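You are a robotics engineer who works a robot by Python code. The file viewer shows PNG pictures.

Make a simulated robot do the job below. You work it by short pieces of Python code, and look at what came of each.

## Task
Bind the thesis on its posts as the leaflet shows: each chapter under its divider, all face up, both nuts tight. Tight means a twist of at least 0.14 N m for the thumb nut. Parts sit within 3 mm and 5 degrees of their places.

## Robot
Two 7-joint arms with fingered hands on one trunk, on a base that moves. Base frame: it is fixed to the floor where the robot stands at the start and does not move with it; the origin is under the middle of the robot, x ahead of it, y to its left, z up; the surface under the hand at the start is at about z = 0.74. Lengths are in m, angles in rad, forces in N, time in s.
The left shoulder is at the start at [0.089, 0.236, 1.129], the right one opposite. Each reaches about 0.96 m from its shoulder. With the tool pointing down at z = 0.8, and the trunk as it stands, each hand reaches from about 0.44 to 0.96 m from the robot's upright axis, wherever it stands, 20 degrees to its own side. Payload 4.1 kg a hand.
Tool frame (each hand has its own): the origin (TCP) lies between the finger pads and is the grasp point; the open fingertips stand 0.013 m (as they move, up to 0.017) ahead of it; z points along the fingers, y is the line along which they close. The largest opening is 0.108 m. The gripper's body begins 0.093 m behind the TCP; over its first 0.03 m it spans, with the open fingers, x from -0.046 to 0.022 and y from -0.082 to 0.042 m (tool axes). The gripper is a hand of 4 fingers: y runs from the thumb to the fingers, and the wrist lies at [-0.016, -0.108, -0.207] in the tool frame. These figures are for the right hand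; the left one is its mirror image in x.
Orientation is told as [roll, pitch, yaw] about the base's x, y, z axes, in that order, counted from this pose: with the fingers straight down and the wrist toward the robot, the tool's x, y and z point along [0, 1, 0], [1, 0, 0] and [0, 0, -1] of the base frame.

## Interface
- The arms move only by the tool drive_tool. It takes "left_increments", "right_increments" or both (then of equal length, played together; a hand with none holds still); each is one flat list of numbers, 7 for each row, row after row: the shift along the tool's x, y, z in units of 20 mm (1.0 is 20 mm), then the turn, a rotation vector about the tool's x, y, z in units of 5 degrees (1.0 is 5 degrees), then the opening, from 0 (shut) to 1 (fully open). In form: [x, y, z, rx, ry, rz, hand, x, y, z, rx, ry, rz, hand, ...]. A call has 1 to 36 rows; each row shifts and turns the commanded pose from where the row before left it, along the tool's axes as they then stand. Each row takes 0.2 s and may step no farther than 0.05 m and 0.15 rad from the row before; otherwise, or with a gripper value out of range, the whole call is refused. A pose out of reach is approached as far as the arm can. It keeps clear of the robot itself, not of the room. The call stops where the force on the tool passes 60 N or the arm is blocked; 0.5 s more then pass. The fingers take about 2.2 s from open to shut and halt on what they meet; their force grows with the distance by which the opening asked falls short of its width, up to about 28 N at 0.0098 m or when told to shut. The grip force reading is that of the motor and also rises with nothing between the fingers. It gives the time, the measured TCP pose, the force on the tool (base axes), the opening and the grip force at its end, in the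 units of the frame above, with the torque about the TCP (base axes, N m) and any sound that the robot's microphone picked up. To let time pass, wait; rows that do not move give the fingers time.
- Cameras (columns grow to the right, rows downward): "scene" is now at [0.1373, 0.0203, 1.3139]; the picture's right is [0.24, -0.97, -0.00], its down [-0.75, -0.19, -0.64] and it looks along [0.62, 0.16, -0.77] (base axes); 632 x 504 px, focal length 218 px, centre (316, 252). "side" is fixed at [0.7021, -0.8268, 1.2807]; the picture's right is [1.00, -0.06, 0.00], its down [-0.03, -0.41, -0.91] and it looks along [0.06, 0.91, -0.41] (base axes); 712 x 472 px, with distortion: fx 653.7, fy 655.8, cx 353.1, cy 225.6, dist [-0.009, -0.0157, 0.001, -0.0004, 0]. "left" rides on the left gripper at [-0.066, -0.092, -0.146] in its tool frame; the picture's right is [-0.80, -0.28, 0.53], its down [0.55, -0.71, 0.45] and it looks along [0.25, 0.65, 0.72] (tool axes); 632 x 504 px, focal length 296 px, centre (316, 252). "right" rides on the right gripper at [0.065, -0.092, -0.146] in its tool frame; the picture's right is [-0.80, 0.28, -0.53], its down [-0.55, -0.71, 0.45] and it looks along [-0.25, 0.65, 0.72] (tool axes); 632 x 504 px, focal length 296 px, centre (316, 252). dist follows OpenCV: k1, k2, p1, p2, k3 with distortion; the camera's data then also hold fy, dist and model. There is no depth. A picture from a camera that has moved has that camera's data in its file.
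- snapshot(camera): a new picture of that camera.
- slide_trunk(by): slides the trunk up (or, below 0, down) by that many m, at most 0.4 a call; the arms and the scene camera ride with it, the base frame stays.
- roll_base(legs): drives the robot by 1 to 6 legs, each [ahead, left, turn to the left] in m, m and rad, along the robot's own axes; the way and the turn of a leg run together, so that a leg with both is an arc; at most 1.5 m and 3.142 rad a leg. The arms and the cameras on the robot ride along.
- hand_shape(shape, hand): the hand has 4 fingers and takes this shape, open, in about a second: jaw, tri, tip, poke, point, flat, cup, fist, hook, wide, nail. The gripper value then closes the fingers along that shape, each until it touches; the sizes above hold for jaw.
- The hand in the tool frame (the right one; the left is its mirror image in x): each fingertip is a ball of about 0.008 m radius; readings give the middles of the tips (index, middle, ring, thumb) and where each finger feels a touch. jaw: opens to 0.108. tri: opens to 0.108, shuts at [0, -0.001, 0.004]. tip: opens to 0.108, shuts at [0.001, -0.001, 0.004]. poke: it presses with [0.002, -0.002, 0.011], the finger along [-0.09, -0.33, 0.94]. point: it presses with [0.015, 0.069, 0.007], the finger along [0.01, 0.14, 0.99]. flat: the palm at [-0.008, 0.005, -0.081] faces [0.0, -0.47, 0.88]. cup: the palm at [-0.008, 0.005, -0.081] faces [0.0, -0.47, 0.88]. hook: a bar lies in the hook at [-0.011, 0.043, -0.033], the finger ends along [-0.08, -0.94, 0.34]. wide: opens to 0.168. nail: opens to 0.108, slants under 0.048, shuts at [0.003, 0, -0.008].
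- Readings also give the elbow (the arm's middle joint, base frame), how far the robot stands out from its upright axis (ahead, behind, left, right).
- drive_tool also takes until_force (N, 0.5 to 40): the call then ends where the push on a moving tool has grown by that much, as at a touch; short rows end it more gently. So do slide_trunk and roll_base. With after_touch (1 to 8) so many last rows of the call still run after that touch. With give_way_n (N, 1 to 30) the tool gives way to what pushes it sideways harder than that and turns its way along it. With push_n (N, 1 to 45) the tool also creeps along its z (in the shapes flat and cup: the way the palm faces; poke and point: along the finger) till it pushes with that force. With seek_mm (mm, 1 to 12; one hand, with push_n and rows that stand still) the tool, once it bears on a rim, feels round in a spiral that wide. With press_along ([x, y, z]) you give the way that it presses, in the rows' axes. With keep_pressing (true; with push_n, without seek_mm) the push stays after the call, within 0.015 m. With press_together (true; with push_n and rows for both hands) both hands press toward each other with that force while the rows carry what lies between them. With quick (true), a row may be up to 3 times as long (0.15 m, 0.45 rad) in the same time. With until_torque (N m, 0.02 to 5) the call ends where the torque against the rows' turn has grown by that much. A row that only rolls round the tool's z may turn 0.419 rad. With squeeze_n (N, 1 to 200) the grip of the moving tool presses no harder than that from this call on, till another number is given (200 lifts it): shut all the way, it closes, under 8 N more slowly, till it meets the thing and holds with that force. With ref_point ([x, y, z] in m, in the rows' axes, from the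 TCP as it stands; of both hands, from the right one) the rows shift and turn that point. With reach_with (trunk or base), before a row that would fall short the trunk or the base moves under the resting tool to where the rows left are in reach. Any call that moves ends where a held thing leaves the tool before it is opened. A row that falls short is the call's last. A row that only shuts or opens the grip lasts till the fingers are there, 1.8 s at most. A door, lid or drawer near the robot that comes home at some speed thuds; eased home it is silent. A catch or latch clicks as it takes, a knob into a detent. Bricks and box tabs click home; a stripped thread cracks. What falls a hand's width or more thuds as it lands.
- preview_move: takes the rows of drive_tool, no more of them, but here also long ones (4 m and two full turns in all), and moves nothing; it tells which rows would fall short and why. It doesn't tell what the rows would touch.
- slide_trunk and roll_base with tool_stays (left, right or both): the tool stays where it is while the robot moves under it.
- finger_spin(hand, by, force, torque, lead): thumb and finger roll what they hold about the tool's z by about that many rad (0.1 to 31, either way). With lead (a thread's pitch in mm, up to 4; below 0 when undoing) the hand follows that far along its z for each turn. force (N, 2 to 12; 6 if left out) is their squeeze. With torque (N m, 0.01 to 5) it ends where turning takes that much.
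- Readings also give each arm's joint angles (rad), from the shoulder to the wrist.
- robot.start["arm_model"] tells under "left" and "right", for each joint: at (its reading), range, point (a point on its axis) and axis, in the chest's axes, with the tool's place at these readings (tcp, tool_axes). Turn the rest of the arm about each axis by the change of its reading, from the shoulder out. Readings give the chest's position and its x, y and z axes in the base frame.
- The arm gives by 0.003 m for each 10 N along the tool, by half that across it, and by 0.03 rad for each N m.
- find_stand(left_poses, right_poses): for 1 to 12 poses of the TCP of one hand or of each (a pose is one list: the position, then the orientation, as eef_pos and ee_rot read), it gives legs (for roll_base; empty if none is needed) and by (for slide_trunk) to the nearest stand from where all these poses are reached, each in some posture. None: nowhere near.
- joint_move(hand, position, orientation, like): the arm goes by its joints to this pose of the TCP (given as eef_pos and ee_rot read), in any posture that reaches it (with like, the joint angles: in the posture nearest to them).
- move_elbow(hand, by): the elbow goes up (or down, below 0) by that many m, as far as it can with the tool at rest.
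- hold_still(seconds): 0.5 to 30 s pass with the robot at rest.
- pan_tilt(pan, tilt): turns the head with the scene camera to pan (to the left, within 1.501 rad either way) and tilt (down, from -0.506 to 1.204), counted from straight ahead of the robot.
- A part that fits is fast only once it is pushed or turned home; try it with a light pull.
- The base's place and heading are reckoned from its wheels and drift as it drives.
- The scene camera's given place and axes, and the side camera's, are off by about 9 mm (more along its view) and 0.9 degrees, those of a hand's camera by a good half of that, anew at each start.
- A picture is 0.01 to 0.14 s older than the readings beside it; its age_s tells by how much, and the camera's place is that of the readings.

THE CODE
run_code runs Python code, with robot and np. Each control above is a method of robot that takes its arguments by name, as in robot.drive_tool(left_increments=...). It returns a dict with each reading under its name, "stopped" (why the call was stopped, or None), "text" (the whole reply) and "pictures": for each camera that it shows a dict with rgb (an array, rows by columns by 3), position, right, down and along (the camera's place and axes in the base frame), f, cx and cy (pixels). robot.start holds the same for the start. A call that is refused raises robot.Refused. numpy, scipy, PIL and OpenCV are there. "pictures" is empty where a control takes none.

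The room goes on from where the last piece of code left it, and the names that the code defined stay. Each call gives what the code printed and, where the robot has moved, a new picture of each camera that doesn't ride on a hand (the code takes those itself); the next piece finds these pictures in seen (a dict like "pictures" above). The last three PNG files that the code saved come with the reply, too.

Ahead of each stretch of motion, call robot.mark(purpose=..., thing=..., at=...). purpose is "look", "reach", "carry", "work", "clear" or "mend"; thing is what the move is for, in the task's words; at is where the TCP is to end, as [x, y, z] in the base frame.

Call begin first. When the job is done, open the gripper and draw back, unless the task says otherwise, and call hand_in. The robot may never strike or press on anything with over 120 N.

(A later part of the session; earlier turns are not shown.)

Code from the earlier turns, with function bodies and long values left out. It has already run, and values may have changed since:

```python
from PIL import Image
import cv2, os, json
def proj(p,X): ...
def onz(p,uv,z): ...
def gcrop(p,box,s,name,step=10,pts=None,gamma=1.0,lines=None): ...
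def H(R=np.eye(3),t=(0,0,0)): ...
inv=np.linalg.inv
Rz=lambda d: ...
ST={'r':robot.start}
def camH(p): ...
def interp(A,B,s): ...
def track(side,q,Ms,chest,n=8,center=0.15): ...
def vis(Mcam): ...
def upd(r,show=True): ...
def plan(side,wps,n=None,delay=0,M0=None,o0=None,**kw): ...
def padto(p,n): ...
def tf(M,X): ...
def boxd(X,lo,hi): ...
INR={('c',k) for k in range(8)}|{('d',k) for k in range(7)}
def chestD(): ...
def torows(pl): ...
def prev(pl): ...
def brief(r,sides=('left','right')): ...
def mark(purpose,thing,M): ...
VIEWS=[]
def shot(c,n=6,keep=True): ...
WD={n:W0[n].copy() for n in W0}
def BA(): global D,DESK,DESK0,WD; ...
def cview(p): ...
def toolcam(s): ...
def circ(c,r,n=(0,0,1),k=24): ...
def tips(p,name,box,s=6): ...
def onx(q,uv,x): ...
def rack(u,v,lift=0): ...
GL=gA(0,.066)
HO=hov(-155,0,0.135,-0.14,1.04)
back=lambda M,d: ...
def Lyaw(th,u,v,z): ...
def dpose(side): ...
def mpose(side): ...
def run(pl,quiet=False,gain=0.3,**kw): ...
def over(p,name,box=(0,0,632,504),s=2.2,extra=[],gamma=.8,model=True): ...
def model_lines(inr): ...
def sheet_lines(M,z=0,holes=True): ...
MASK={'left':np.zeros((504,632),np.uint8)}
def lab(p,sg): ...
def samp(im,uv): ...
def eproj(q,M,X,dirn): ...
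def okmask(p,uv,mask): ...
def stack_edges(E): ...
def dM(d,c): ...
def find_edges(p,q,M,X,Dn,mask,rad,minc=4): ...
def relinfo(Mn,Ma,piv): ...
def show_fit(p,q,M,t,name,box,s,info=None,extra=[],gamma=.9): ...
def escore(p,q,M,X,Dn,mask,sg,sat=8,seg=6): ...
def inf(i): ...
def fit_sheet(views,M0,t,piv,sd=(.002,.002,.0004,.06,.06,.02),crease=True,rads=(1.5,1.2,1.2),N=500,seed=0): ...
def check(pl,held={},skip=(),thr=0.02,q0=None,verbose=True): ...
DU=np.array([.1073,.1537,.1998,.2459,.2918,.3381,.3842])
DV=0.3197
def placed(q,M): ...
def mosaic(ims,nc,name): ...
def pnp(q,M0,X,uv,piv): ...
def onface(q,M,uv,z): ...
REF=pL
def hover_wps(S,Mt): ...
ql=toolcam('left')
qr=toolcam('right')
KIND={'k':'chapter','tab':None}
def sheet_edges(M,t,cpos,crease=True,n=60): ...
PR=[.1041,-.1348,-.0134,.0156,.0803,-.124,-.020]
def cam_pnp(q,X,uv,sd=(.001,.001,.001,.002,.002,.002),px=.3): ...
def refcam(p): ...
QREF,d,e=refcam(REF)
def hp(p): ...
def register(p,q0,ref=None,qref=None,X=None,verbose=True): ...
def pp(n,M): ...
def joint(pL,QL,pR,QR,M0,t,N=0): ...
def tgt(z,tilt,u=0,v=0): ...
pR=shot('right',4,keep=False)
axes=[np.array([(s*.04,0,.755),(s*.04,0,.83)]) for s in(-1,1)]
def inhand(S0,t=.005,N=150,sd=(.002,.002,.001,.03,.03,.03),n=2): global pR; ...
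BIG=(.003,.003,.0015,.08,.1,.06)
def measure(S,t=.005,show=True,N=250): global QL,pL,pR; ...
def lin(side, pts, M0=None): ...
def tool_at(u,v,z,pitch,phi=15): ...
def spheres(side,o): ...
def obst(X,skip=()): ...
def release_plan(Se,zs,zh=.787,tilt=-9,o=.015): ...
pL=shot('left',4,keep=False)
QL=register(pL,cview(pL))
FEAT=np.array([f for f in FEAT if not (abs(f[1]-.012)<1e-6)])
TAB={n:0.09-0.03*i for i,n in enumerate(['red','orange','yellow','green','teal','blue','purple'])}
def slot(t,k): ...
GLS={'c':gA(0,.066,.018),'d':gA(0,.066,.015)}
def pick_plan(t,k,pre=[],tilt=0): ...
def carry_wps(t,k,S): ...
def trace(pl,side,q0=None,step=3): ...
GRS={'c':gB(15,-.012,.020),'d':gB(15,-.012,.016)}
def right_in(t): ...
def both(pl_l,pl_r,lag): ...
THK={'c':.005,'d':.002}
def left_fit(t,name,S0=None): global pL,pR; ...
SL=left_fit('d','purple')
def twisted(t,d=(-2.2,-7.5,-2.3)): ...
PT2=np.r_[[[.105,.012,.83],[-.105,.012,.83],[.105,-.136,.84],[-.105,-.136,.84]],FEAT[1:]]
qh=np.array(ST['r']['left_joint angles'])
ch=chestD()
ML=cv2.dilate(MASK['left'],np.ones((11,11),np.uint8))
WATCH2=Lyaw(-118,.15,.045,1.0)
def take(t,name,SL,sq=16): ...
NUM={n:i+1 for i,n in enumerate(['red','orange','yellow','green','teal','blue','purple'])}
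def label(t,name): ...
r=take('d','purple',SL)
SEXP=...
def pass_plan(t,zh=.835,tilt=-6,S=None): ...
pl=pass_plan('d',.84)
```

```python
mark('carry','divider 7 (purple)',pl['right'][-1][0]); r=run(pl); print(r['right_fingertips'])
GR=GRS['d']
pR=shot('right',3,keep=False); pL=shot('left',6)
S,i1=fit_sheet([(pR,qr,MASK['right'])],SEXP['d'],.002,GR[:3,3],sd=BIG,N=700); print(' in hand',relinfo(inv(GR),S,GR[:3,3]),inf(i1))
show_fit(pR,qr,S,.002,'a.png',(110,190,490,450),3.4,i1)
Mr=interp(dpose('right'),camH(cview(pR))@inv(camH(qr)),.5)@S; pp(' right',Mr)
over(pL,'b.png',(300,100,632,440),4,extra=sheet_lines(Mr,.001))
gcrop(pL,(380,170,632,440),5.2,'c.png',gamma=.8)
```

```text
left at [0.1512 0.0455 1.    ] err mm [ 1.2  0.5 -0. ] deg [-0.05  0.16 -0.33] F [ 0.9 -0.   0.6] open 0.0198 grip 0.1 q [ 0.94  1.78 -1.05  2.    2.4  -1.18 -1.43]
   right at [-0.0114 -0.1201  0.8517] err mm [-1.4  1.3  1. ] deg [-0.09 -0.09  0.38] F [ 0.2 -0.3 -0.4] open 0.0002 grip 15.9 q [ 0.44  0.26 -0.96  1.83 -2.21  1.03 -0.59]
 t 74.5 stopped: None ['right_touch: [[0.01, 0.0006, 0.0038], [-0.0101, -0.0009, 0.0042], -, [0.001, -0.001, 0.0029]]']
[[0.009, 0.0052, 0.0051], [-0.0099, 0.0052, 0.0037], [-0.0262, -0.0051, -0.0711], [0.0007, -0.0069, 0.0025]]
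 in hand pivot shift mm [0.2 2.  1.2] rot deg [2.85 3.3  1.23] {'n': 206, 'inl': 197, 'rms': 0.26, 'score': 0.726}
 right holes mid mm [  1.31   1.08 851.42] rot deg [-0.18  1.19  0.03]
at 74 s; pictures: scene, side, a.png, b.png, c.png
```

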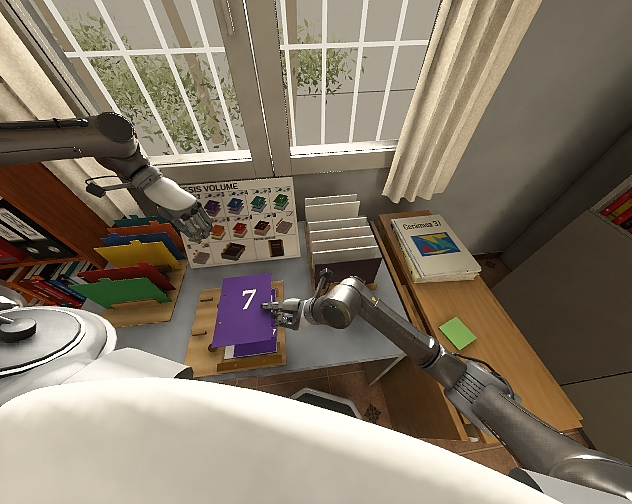

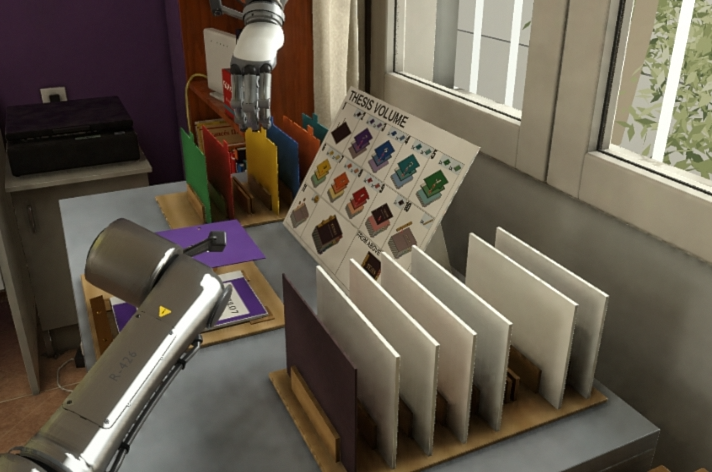

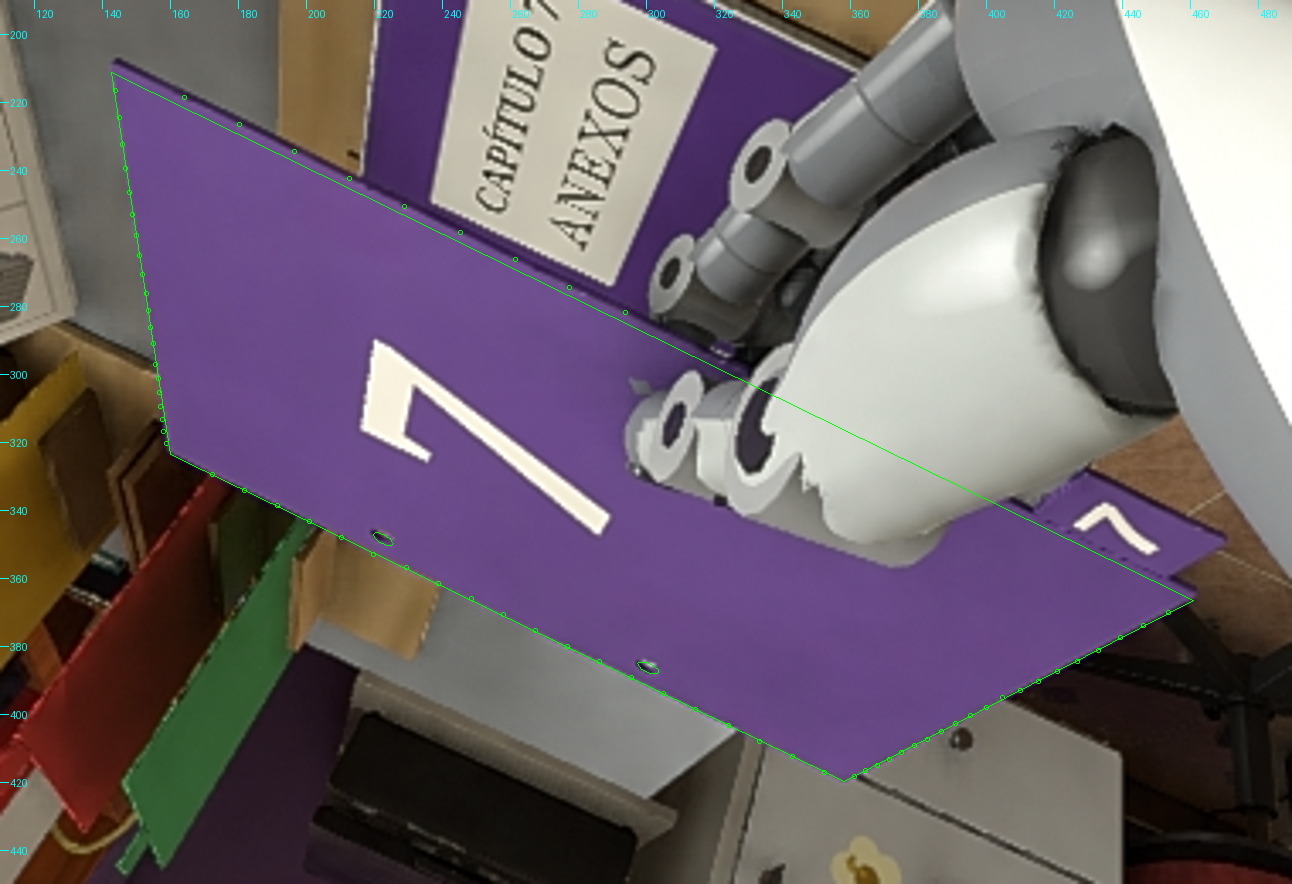

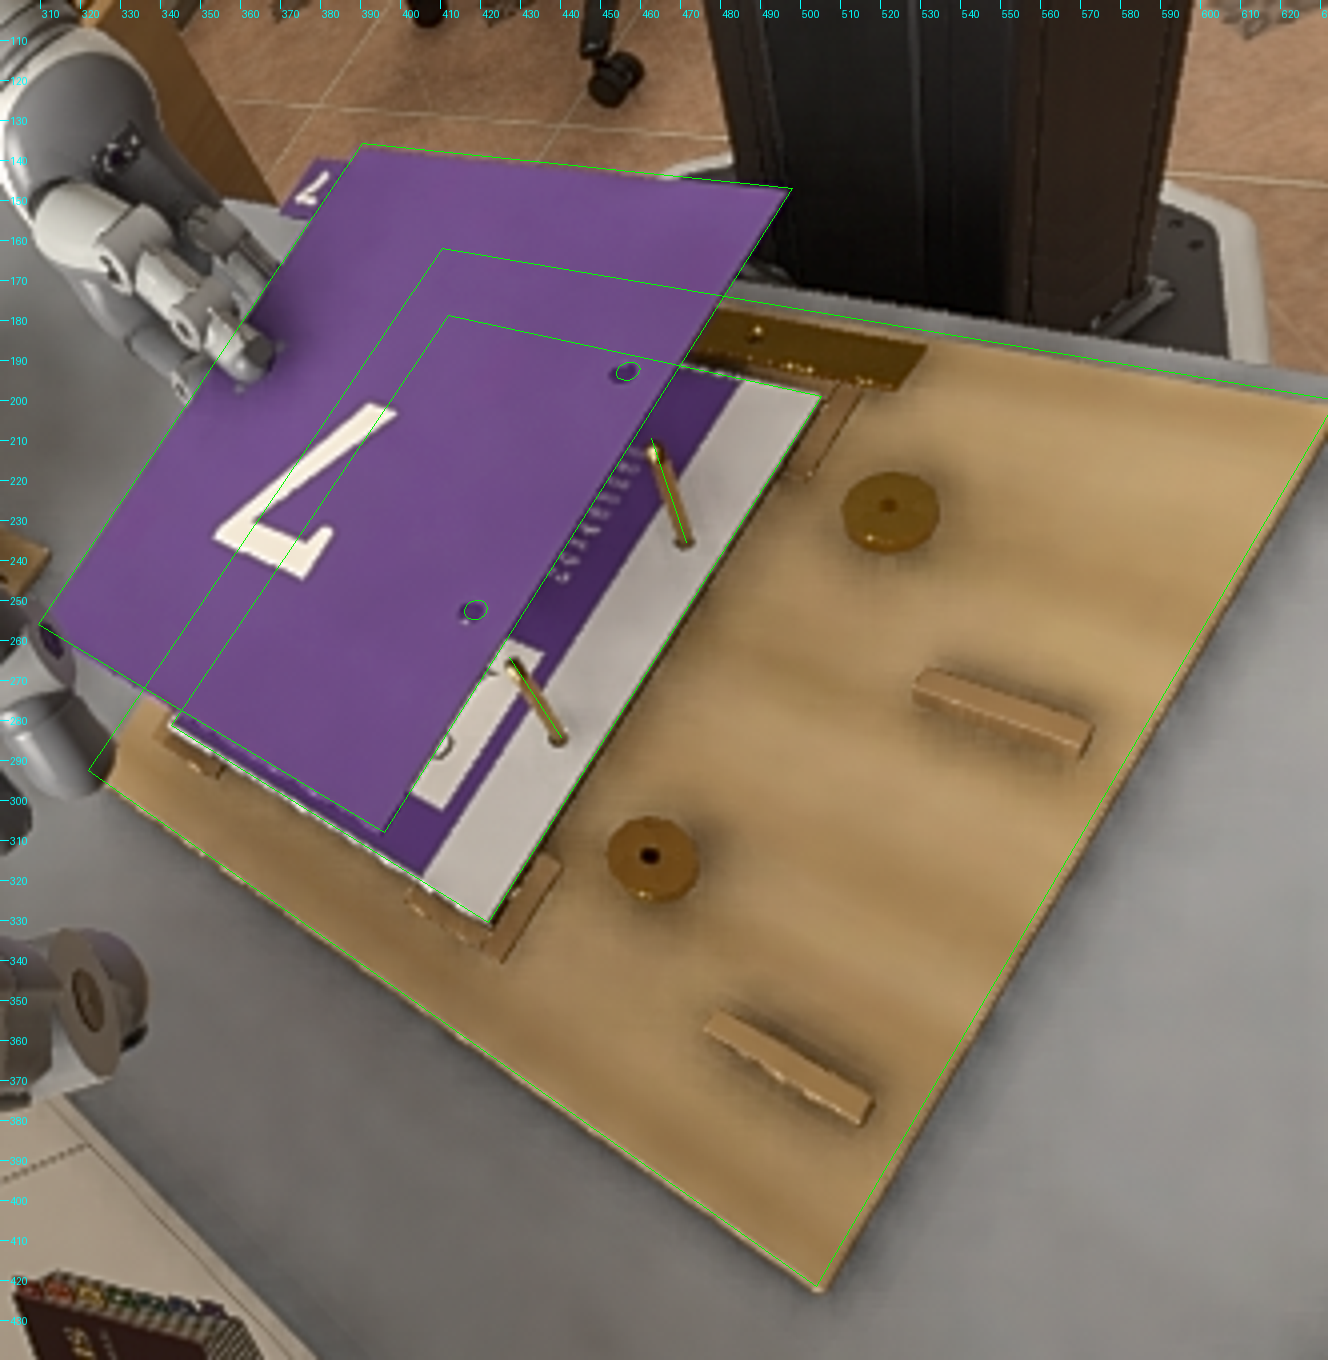

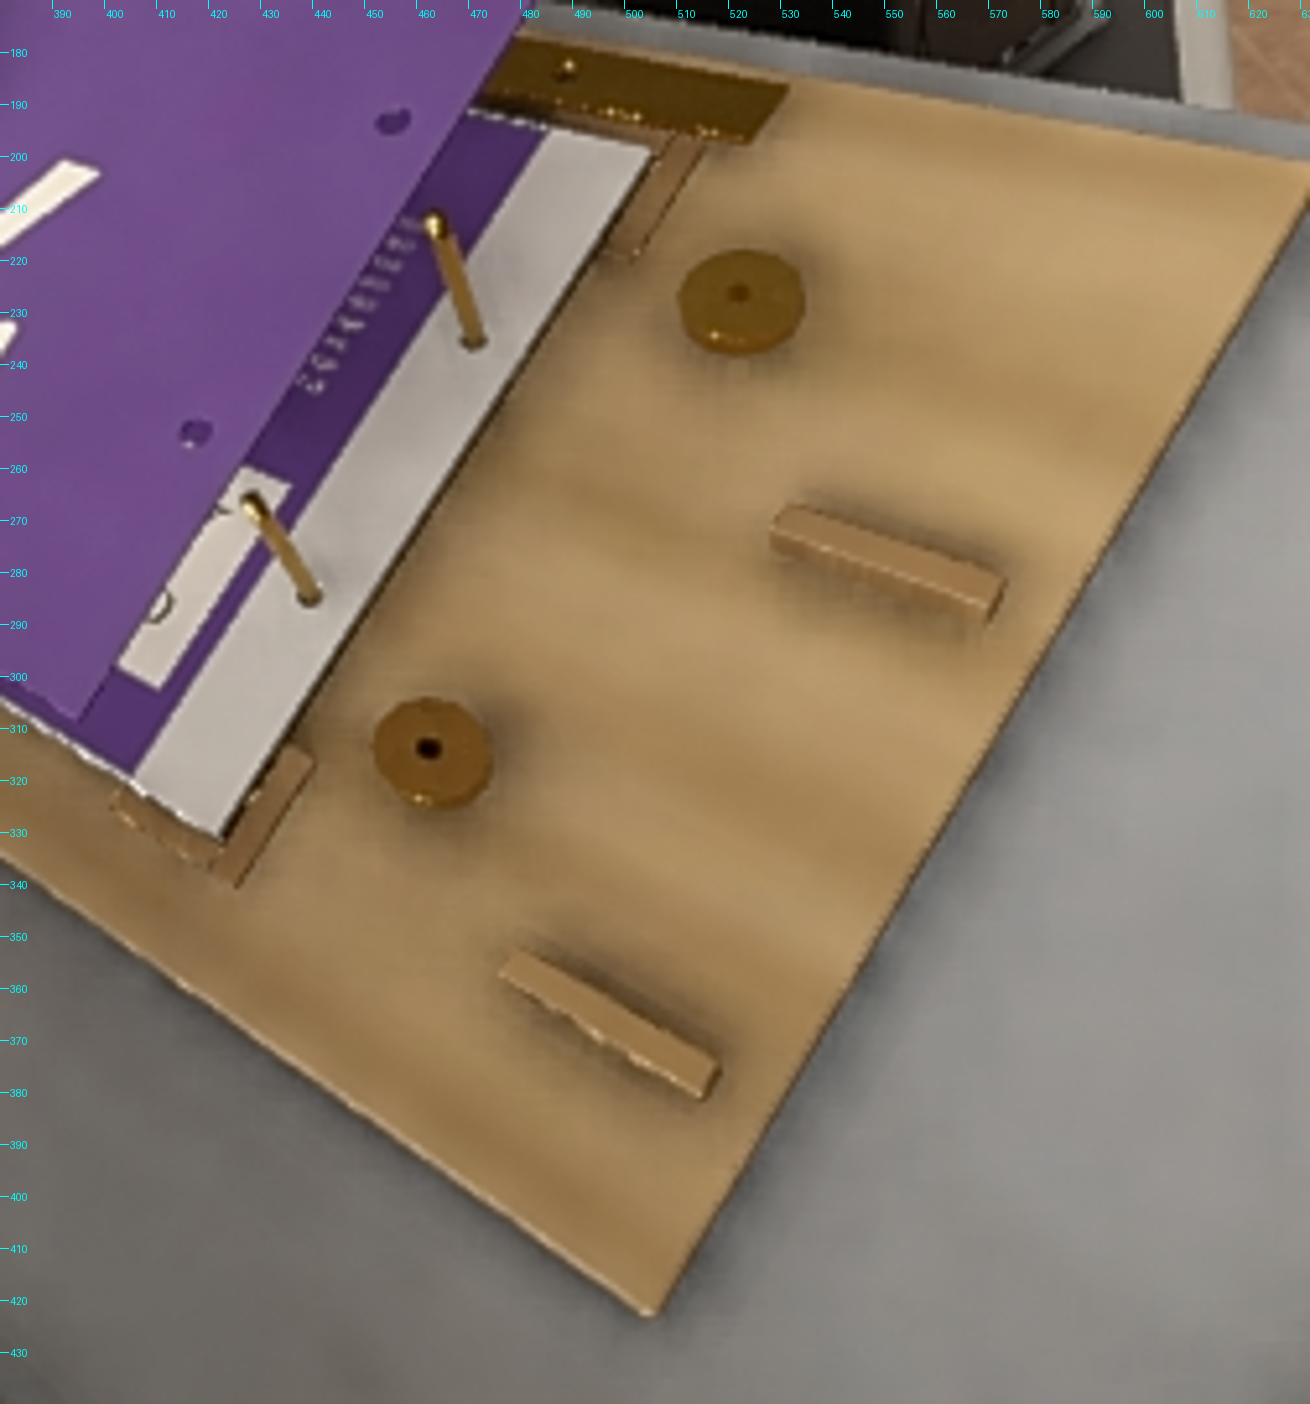

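```python
WD['pFc']=np.array([.04,0,.7556]); WD['pNc']=np.array([-.04,0,.7556])
REF1,QREF1,FEAT1=REF,QREF,FEAT
REF=dict(pL); VIEWS.pop(); REF['obs']={'pFt':(427.6,265.3),'pNt':(463,211.6),'nF':(462.3,313.8),'nN':(522,226.3),'bFL':(505,422.5),'sNL':(531.7,186.4),'shL':(488.6,184),'pFc':(439.3,284.6),'pNc':(470.8,235.6)}
QREF,d,e=refcam(REF); print(d,e,{n:(proj(QREF,WD[n])[0]-uv).round(1) for n,uv in REF['obs'].items()})
FEAT=np.array([tuple(onz(QREF,uv,z)) for uv,z in [((505,422.5),.7472),((462.3,313.8),.7614),((522,226.3),.7615),((531.7,186.4),.7505),((524.5,197),.753),((476,356.5),.755),((480,352.5),.755),((515,381),.755),((518,375),.755),((528.3,272),.755),((532,267),.755),((570,288),.755),((573,282),.755),((425.5,340),.749),((440.5,316.5),.749),((502,219.5),.749)]])
def sheet_edges(M,t,cpos,crease=True,n=60):
    c=tf(inv(M),cpos)[0]; zn=np.sign(c[2])*t/2; out=[]; printed=KIND['k']=='chapter' and c[2]>0
    def seg(a,b,z,m=n):
        a=np.array(a,float);b=np.array(b,float); f=np.linspace(.03,.97,m)[:,None]; out.append((np.c_[a+(b-a)*f,np.full(m,z)],np.r_[(b-a)/np.linalg.norm(b-a),0]))
    for a,b,nr,nm in [((-.105,.012),(.105,.012),(0,1),'spine'),((-.105,-.136),(.105,-.136),(0,-1),'fore'),((.105,-.136),(.105,.012),(1,0),'head'),((-.105,-.136),(-.105,.012),(-1,0),'tail')]:
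        dd=(c[:2]-np.array(a))@np.array(nr); vis_=dd>0; wpx=296*t*dd/(dd**2+c[2]**2)
        zs=([-zn,zn] if wpx>2.2 else [-zn] if t>.004 else [-zn*.4]) if vis_ else [zn]
        if printed and nm!='spine':
            if nm=='fore':
                if vis_: seg(a,b,-zn)
            else: seg((a[0],-.012),(a[0],.011),zs[0],12)
            continue
        for z in zs:
            if nm=='fore' and KIND['tab'] is not None:
                x0=KIND['tab']
                if x0-.016>-.095: seg(a,(x0-.016,-.136),z,max(6,int(n*(x0+.089)/.21)//6*6))
                if x0+.016<.095: seg((x0+.016,-.136),b,z,max(6,int(n*(.089-x0)/.21)//6*6))
            else: seg(a,b,z)
    if printed:
        x,y0,y1=PR[:3]; seg((-x,y1),(x,y1),zn); seg((x,y0),(x,y1),zn); seg((-x,y0),(-x,y1),zn); seg((-x,y0),(x,y0),zn)
        a,b,c0,c1=PR[3:]; seg((a,c0),(a,c1),zn,n//2); seg((b,c0),(b,c1),zn,n//2); seg((a,c0),(b,c0),zn,n//2); seg((a,c1),(b,c1),zn,n//2)
    return out
MLO=np.zeros((504,632),np.uint8); cv2.fillPoly(MLO,[np.int32([(0,215),(175,160),(225,168),(296,215),(322,255),(334,288),(320,305),(341,340),(338,368),(245,397),(140,345),(0,495)])],1)
def measure(t,S,N=300,show=True):
    global pL,pR,QL,GR
    GR=GRS[t]; th=THK[t] if KIND.get('thk') is None else KIND['thk']
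    pR=shot('right',3,keep=False); pL=shot('left',4,keep=False)
    S,i1=fit_sheet([(pR,qr,MASK['right'])],S,th,GR[:3,3],sd=BIG,N=N*2); print(' in hand',relinfo(inv(GR),S,GR[:3,3]),inf(i1))
    QL=register(pL,cview(pL)); Mr=interp(dpose('right'),camH(cview(pR))@inv(camH(qr)),.5)@S; pp(' right',Mr)
    Ml,i2=fit_sheet([(pL,QL,MLO)],Mr,th,np.array([0,-.04,0]),sd=(.002,.002,.0007,.004,.004,.005),N=N); pp(' left',Ml); print(' ',inf(i2))
    if show:
        a=show_im(pR,qr,S,th,(120,195,480,440),2.4,i1); b=show_im(pL,QL,Ml,th,(300,130,530,350),3,i2,axes)
        c=show_im(pL,QL,Ml,th,(400,180,490,290),6,None,axes); mosaic2([a,b,c],'a.png')
    return S,Mr,Ml
def show_im(p,q,M,t,box,s,info=None,extra=[],gamma=.8):
    z=np.sign(tf(inv(M),q['position'])[0,2])*t/2
    return gcrop(p,box,s,None,20 if s<4 else 10,lines=[proj(q,L_) for L_ in sheet_lines(M,z)+extra],pts=None if info is None else info['pts'][0][::4],gamma=gamma)
def mosaic2(ims,name):
    a,b,c=ims; o=Image.new('RGB',(max(a.width,b.width+c.width),a.height+max(b.height,c.height))); o.paste(a,(0,0)); o.paste(b,(0,a.height)); o.paste(c,(b.width,a.height)); o.save(name)
S,Mr,Ml=measure('d',S)
print([onface(QL,Ml,u,.001)*1000 for u in [(417.6,253.2),(455.5,193.3)]])
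```

```text
[ 0.0005 -0.0005  0.0005  0.0002 -0.0004 -0.0002] 0.3082978281146925 {'pFt': array([0.2, 0.6]), 'pNt': array([ 0.4, -0.3]), 'nF': array([-0.3, -0.1]), 'nN': array([-0.3, -0. ]), 'bFL': array([0., 1.]), 'sNL': array([-0.3,  0.3]), 'shL': array([-0.1,  0.2]), 'pFc': array([ 0.5, -0.2]), 'pNc': array([ 0.4, -0.4])}
 in hand pivot shift mm [0.2 0.2 0.9] rot deg [3.21 3.29 1.13] {'n': 225, 'inl': 222, 'rms': 0.22, 'score': 0.735}
 reg 16 [ 0.4 -0.3  0.5  0.3 -0.1 -0.6] 0.02
 right holes mid mm [  1.42  -0.78 851.92] rot deg [ 0.18  1.17 -0.06]
 left holes mid mm [  1.84  -0.49 851.34] rot deg [ 0.46  1.34 -0.02]
  {'n': 208, 'inl': 198, 'rms': 0.31, 'score': 0.708}
[array([40.2447,  0.4372,  1.    ]), array([-39.9524,   0.075 ,   1.    ])]
at 74 s; pictures: a.png
```

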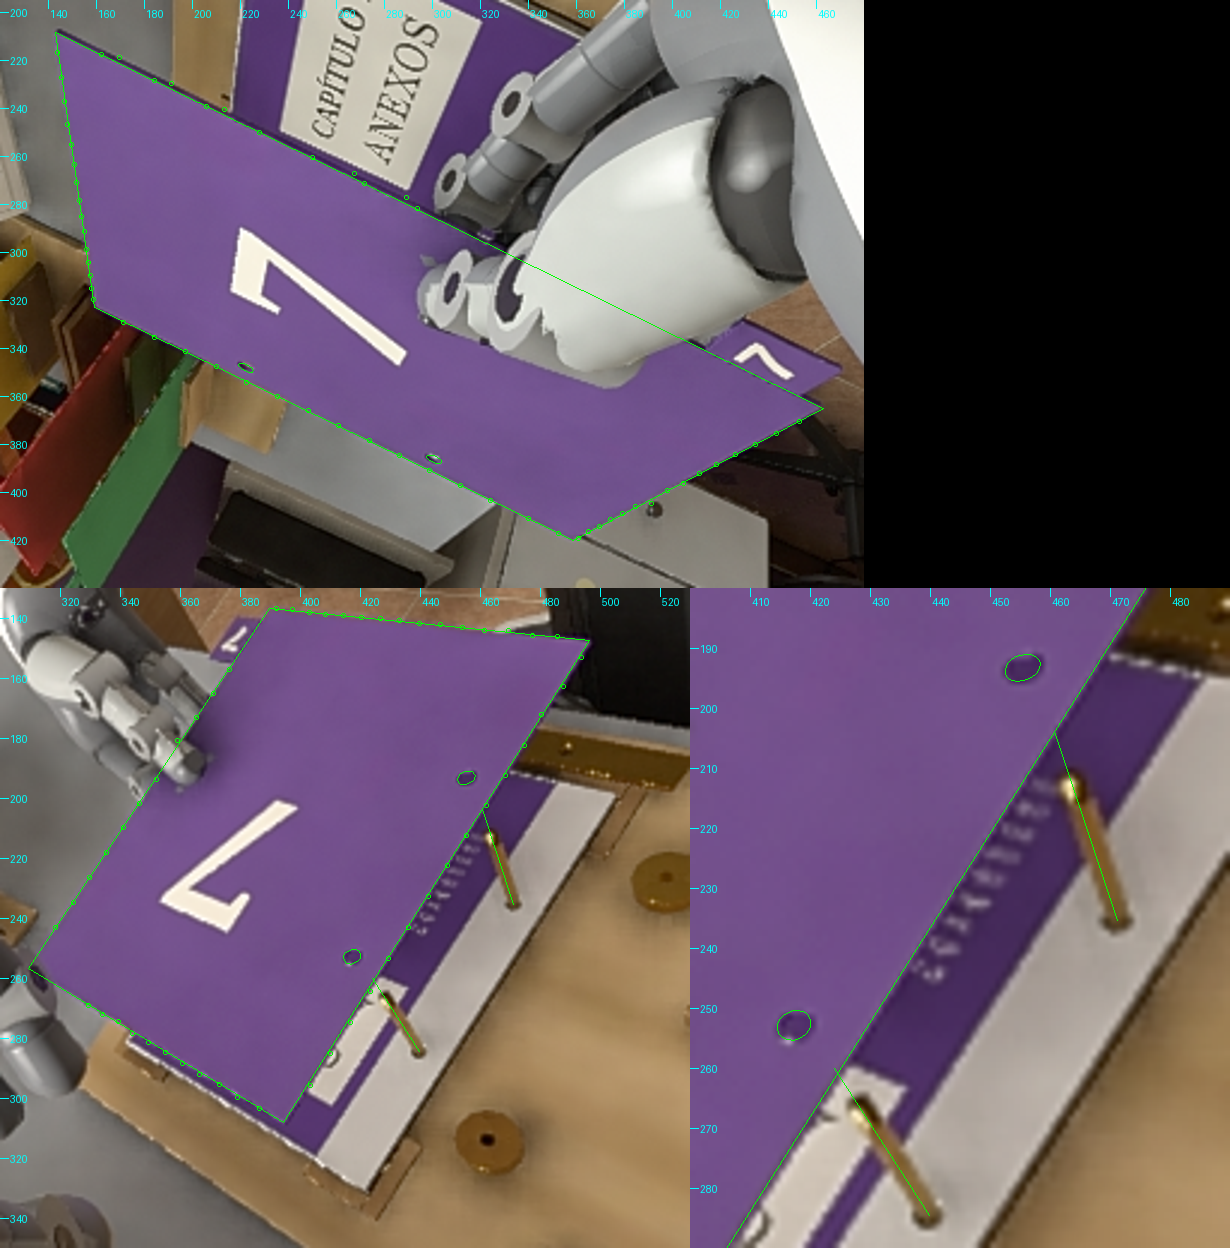

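```python
import inspect
SEXP['d']=S.copy()
Me=interp(Ml,Mr,.45); Se=inv(dpose('right'))@Me
pl={'right':lin('right',[(tgt(.8215,-6,0,.0002)@inv(Se),0,4),(tgt(.8125,-6,0,.0002)@inv(Se),0,4),(tgt(.803,-6,0,.0002)@inv(Se),0,3)])}
check(pl); print(pl['right'][-1][0][:3,3])
```

```text
rows 11 near: {} [('right', 'margin 0.55 err 0.0000')]
[-0.012  -0.1196  0.8154]
at 74 s; pictures: none, as the robot has not moved
```

```python
mark('carry',label('d','purple')+' onto the posts',pl['right'][-1][0])
r=run(pl,gain=0)
S,Mr,Ml=measure('d',S)
```

```text
right at [-0.0123 -0.1208  0.816 ] err mm [-0.3 -1.1  0.6] deg [0.18 0.18 0.18] F [-0.2 -0.2 -0.2] open 0.0002 grip 16.0 q [ 0.45  0.25 -1.    1.8  -2.31  1.05 -0.57]
 t 77.2 stopped: None ['right_touch: [[0.0095, 0.0012, 0.0046], [-0.009, -0.0003, 0.0027], -, [0.001, -0.0021, 0.0039]]']
 in hand pivot shift mm [0.8 0.3 0.7] rot deg [9.32 1.78 0.11] {'n': 232, 'inl': 228, 'rms': 0.21, 'score': 0.732}
 reg 16 [ 0.3 -0.4  0.5  0.5 -0.  -0.3] 0.2
 right holes mid mm [  2.4   -0.16 815.81] rot deg [ 0.1  -1.58 -0.74]
 left holes mid mm [  3.3    1.15 816.19] rot deg [-0.14 -1.52 -0.4 ]
  {'n': 215, 'inl': 175, 'rms': 0.37, 'score': 0.719}
at 77 s; pictures: scene, side, a.png
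```

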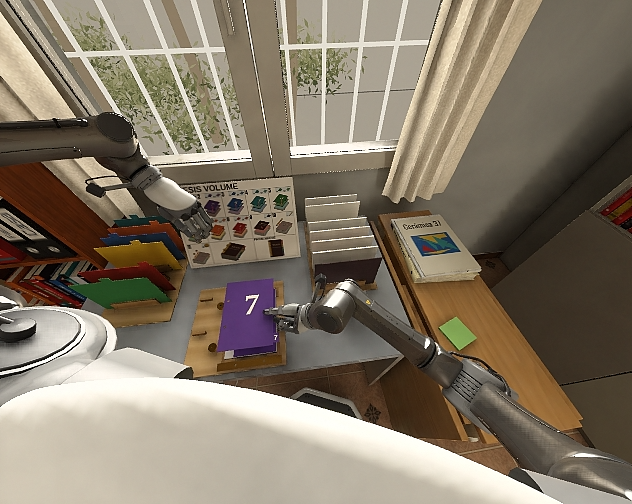

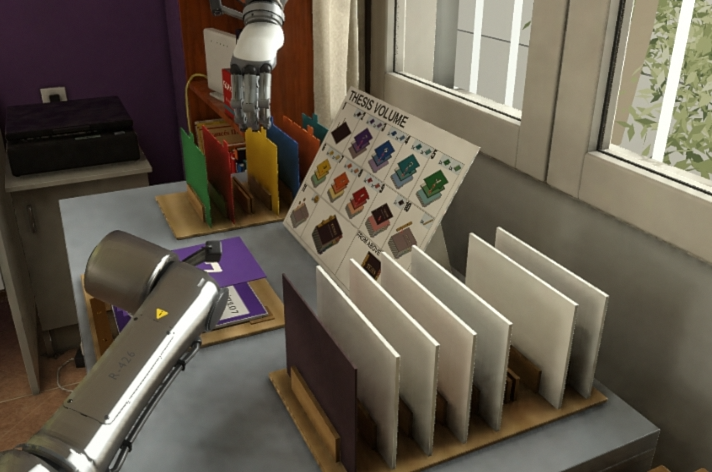

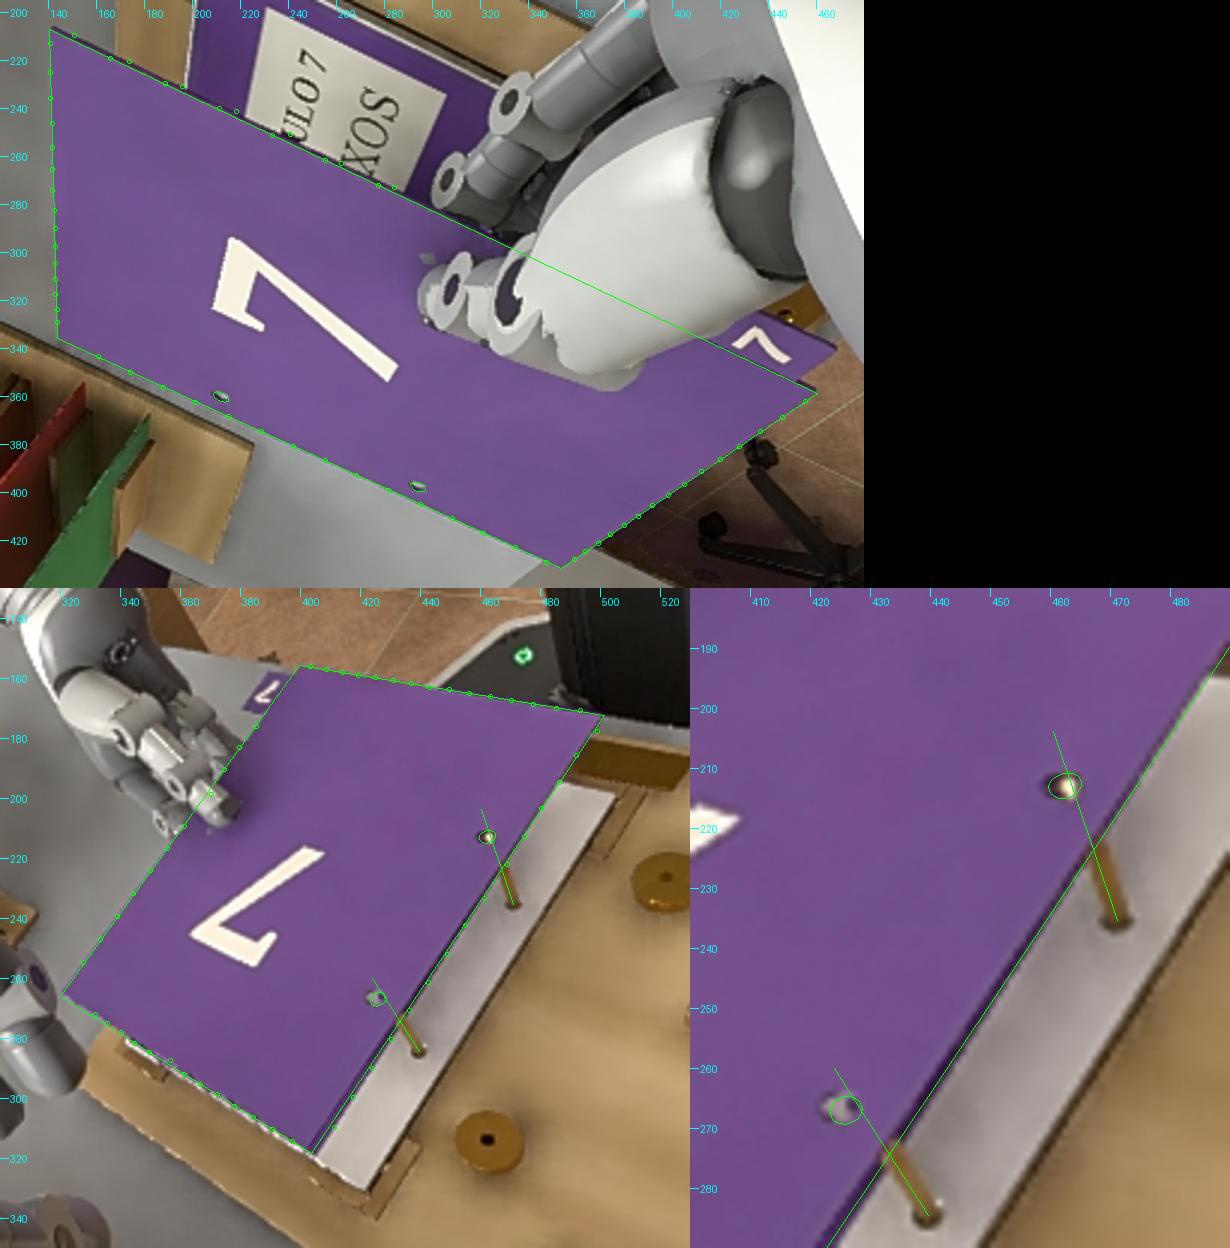

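```python
Me=interp(Ml,Mr,.4); Se=inv(dpose('right'))@Me
T=tgt(.8150,0,0,.0002)
pl={'right':lin('right',[(T@inv(Se),0,3)])}
print((pl['right'][-1][0][:3,3]-dpose('right')[:3,3])*1000)
mark('carry',label('d','purple')+' onto the posts',pl['right'][-1][0])
r=run(pl,gain=0)
S,Mr,Ml=measure('d',S)
```

```text
[-1.8342 -0.5598 -0.7437]
   right at [-0.0136 -0.1208  0.8156] err mm [ 0.2 -0.6  0.9] deg [ 0.21 -0.19  0.07] F [-0.1 -0.6 -0.4] open 0.0002 grip 15.6 q [ 0.46  0.25 -1.    1.79 -2.29  1.06 -0.58]
 t 78.3 stopped: None ['right_touch: [[0.0102, 0.0006, 0.0036], [-0.0089, 0.0, 0.0034], -, [0.001, -0.0017, 0.0045]]']
 in hand pivot shift mm [0.9 0.2 0.7] rot deg [ 9.24  1.61 -0.66] {'n': 232, 'inl': 231, 'rms': 0.21, 'score': 0.732}
 reg 16 [ 0.3 -0.3  0.5  0.6  0.1 -0.2] 0.1
 right holes mid mm [  1.47  -0.7  814.66] rot deg [ 0.1  -0.52 -1.06]
 left holes mid mm [  3.18   0.87 815.51] rot deg [-0.19 -0.33 -0.63]
  {'n': 215, 'inl': 184, 'rms': 0.36, 'score': 0.696}
at 78 s; pictures: scene, side, a.png
```

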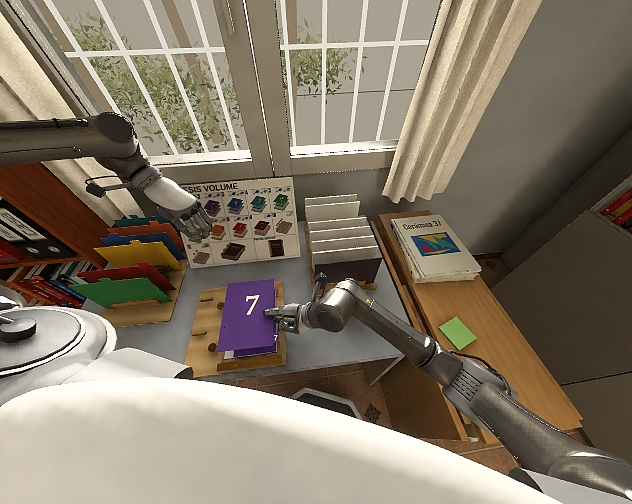

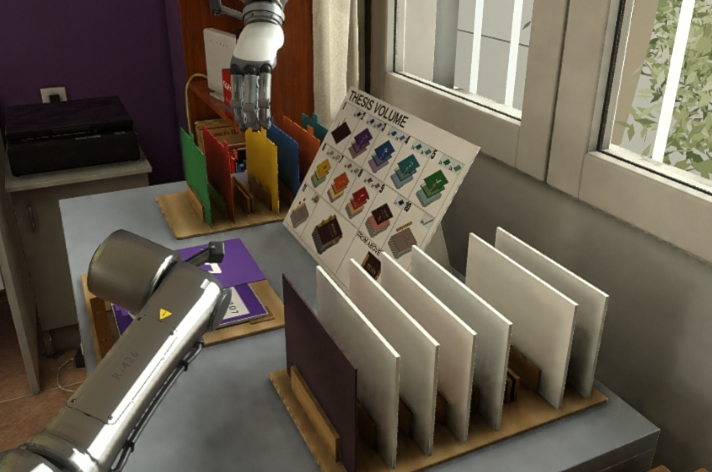

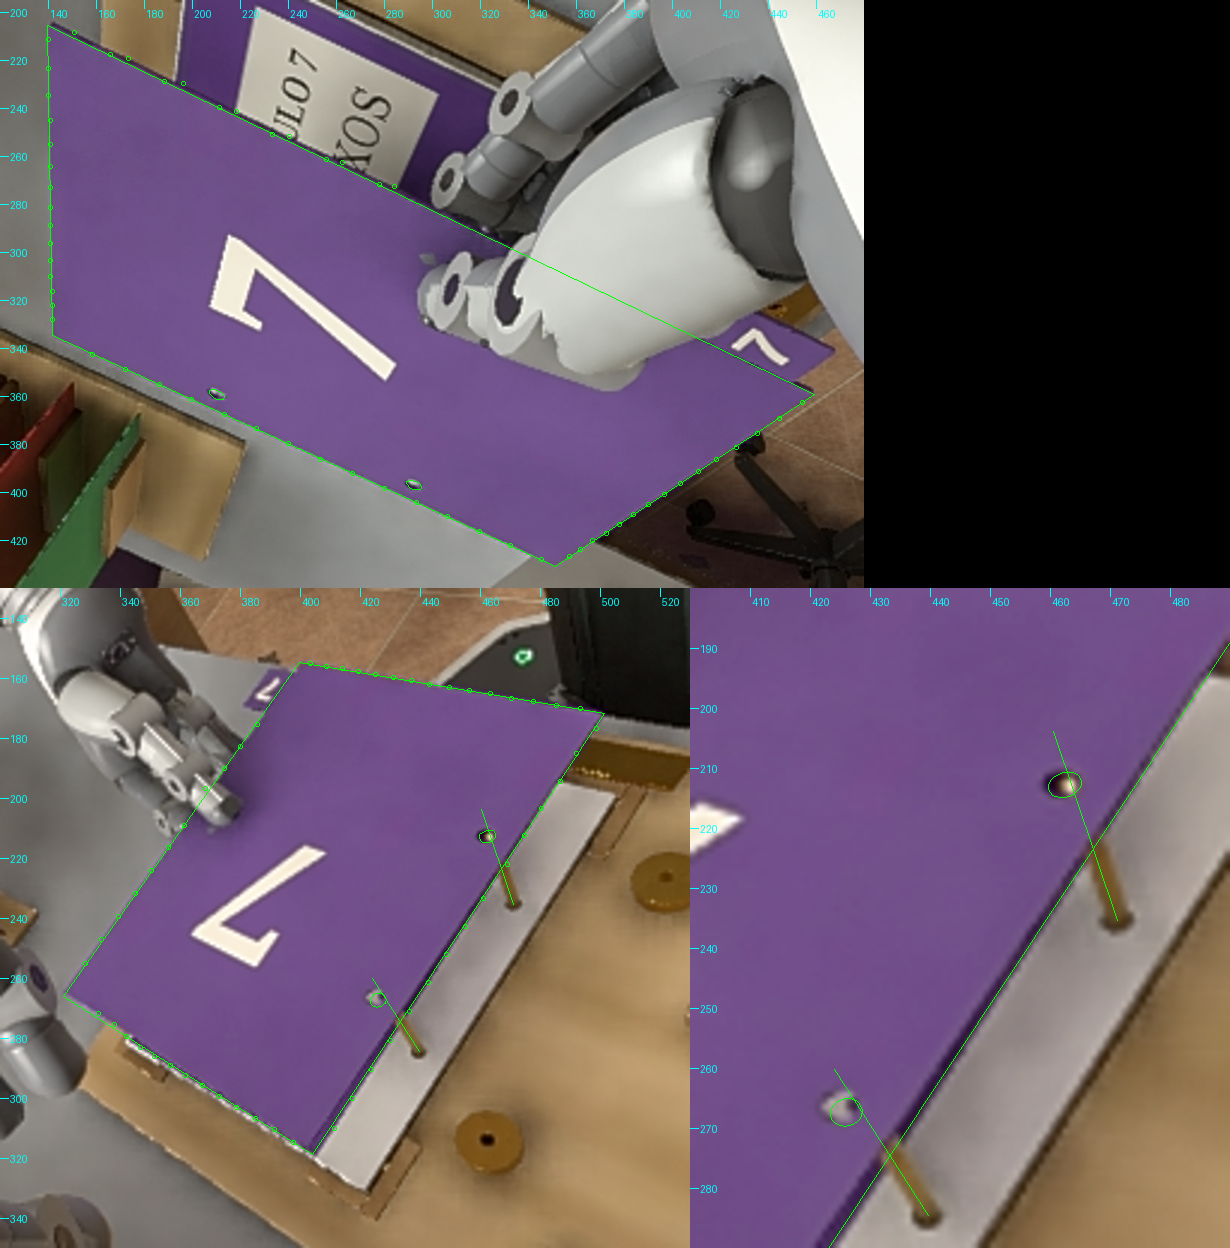

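```python
pL=shot('left',10,keep=False); pR=shot('right',10,keep=False)
from PIL import Image
def zoom(p,box,s,g=1.):
    im=np.clip((p['rgb'].astype(float)/255)**g*255,0,255).astype(np.uint8)[box[1]:box[3],box[0]:box[2]]
    return cv2.resize(im,None,fx=s,fy=s,interpolation=cv2.INTER_CUBIC)
a=np.hstack([zoom(pL,(452,202,474,224),24,.7),zoom(pL,(414,255,436,277),24,.7)])
b=np.hstack([zoom(pR,(199,348,221,370),24,.7),zoom(pR,(281,386,303,408),24,.7)])
Image.fromarray(np.vstack([a,b])).save('a.png')
```

```text
at 78 s; pictures: a.png
```

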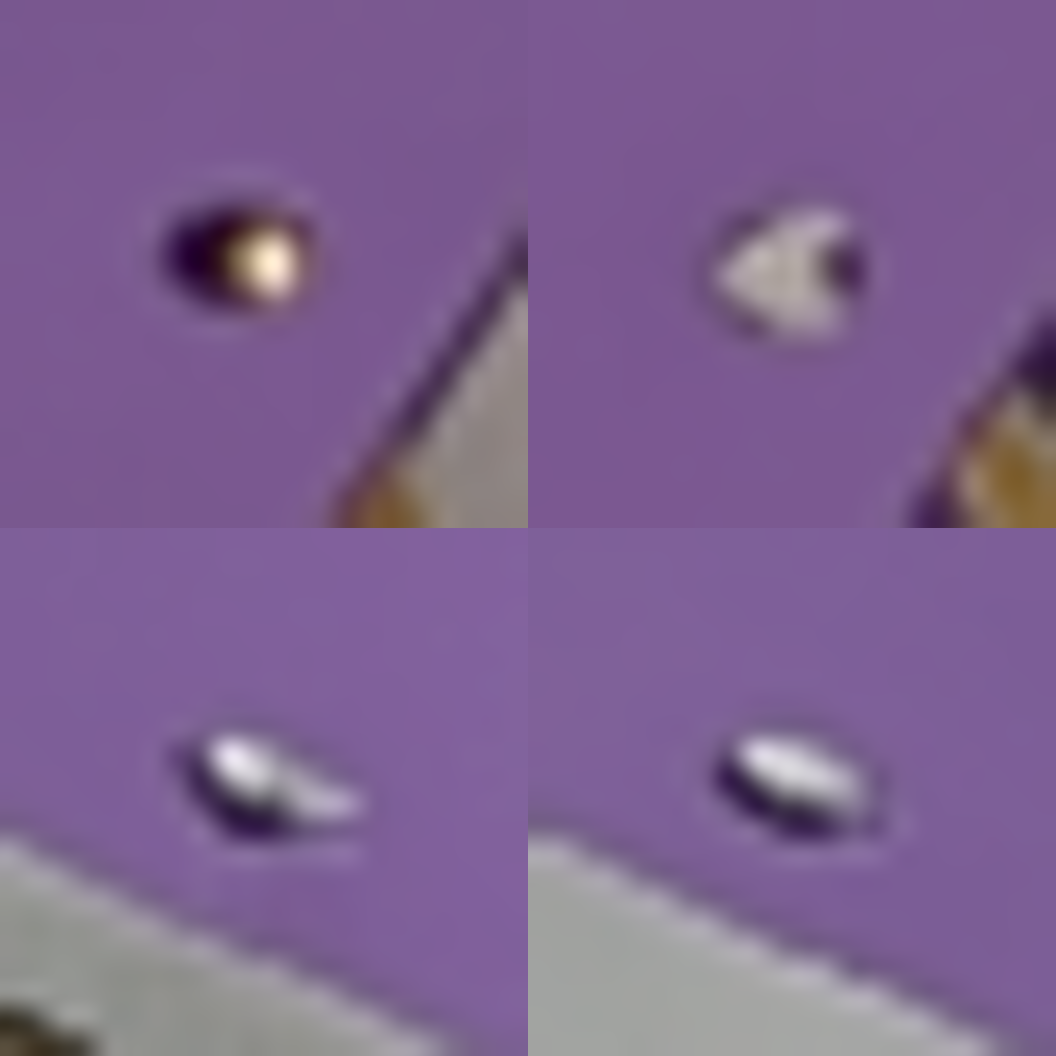

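```python
QL=register(pL,cview(pL))
for z in (.8150,.8157,.8165):
    print(z,[ (onz(QL,px,z)*1000).round(2) for px in ((462.0,212.6),(424.7,266.3))])
for z in (.8137,): print('tips',proj(QL,np.array([[-.04,0,z],[.04,0,z]])), onz(QL,(463.25,212.9),z)*1000)
print(QL['position'])
```

```text
reg 16 [ 0.3 -0.3  0.5  0.6  0.1 -0.2] 0.1
0.815 [array([-37.61,   0.03, 815.  ]), array([ 42.16,  -2.6 , 815.  ])]
0.8157 [array([-37.25,   0.37, 815.7 ]), array([ 42.35,  -2.26, 815.7 ])]
0.8165 [array([-36.83,   0.75, 816.5 ]), array([ 42.57,  -1.88, 816.5 ])]
tips [[463.1808 211.5785]
 [427.8839 266.1055]] [-38.339    0.9463 813.7   ]
[0.1326 0.1553 1.1417]
at 78 s; pictures: none, as the robot has not moved
```

```python
A=dpose('right'); c=np.array([0,0,.815])
B=H(t=(-.0015,.0013,0))@H(t=c)@H(Rz(1.2))@H(t=-c)@A
pl={'right':lin('right',[(B,0,3)])}
mark('carry',label('d','purple')+' onto the posts',B)
r=run(pl,gain=0)
S,Mr,Ml=measure('d',S)
```

```text
right at [-0.0131 -0.1195  0.8149] err mm [-0.3 -0.3  0.2] deg [ 0.16  0.04 -0.06] F [ 0.  -0.2  0.4] open 0.0002 grip 16.0 q [ 0.46  0.24 -0.99  1.78 -2.27  1.07 -0.6 ]
 t 79.4 stopped: None ['right_touch: [[0.0098, 0.0012, 0.0044], [-0.0091, -0.0003, 0.0041], -, [0.0006, -0.0017, 0.0029]]']
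 in hand pivot shift mm [0.9 0.2 1.1] rot deg [ 3.41  0.84 -0.07] {'n': 232, 'inl': 227, 'rms': 0.23, 'score': 0.73}
 reg 16 [ 0.3 -0.3  0.4  0.7  0.3 -0.3] 0.15
 right holes mid mm [ -1.13  -0.91 803.32] rot deg [-5.81 -1.14  0.61]
 left holes mid mm [ -0.49   0.36 803.07] rot deg [-5.69 -1.14  0.33]
  {'n': 211, 'inl': 197, 'rms': 0.22, 'score': 0.694}
at 79 s; pictures: scene, side, a.png
```

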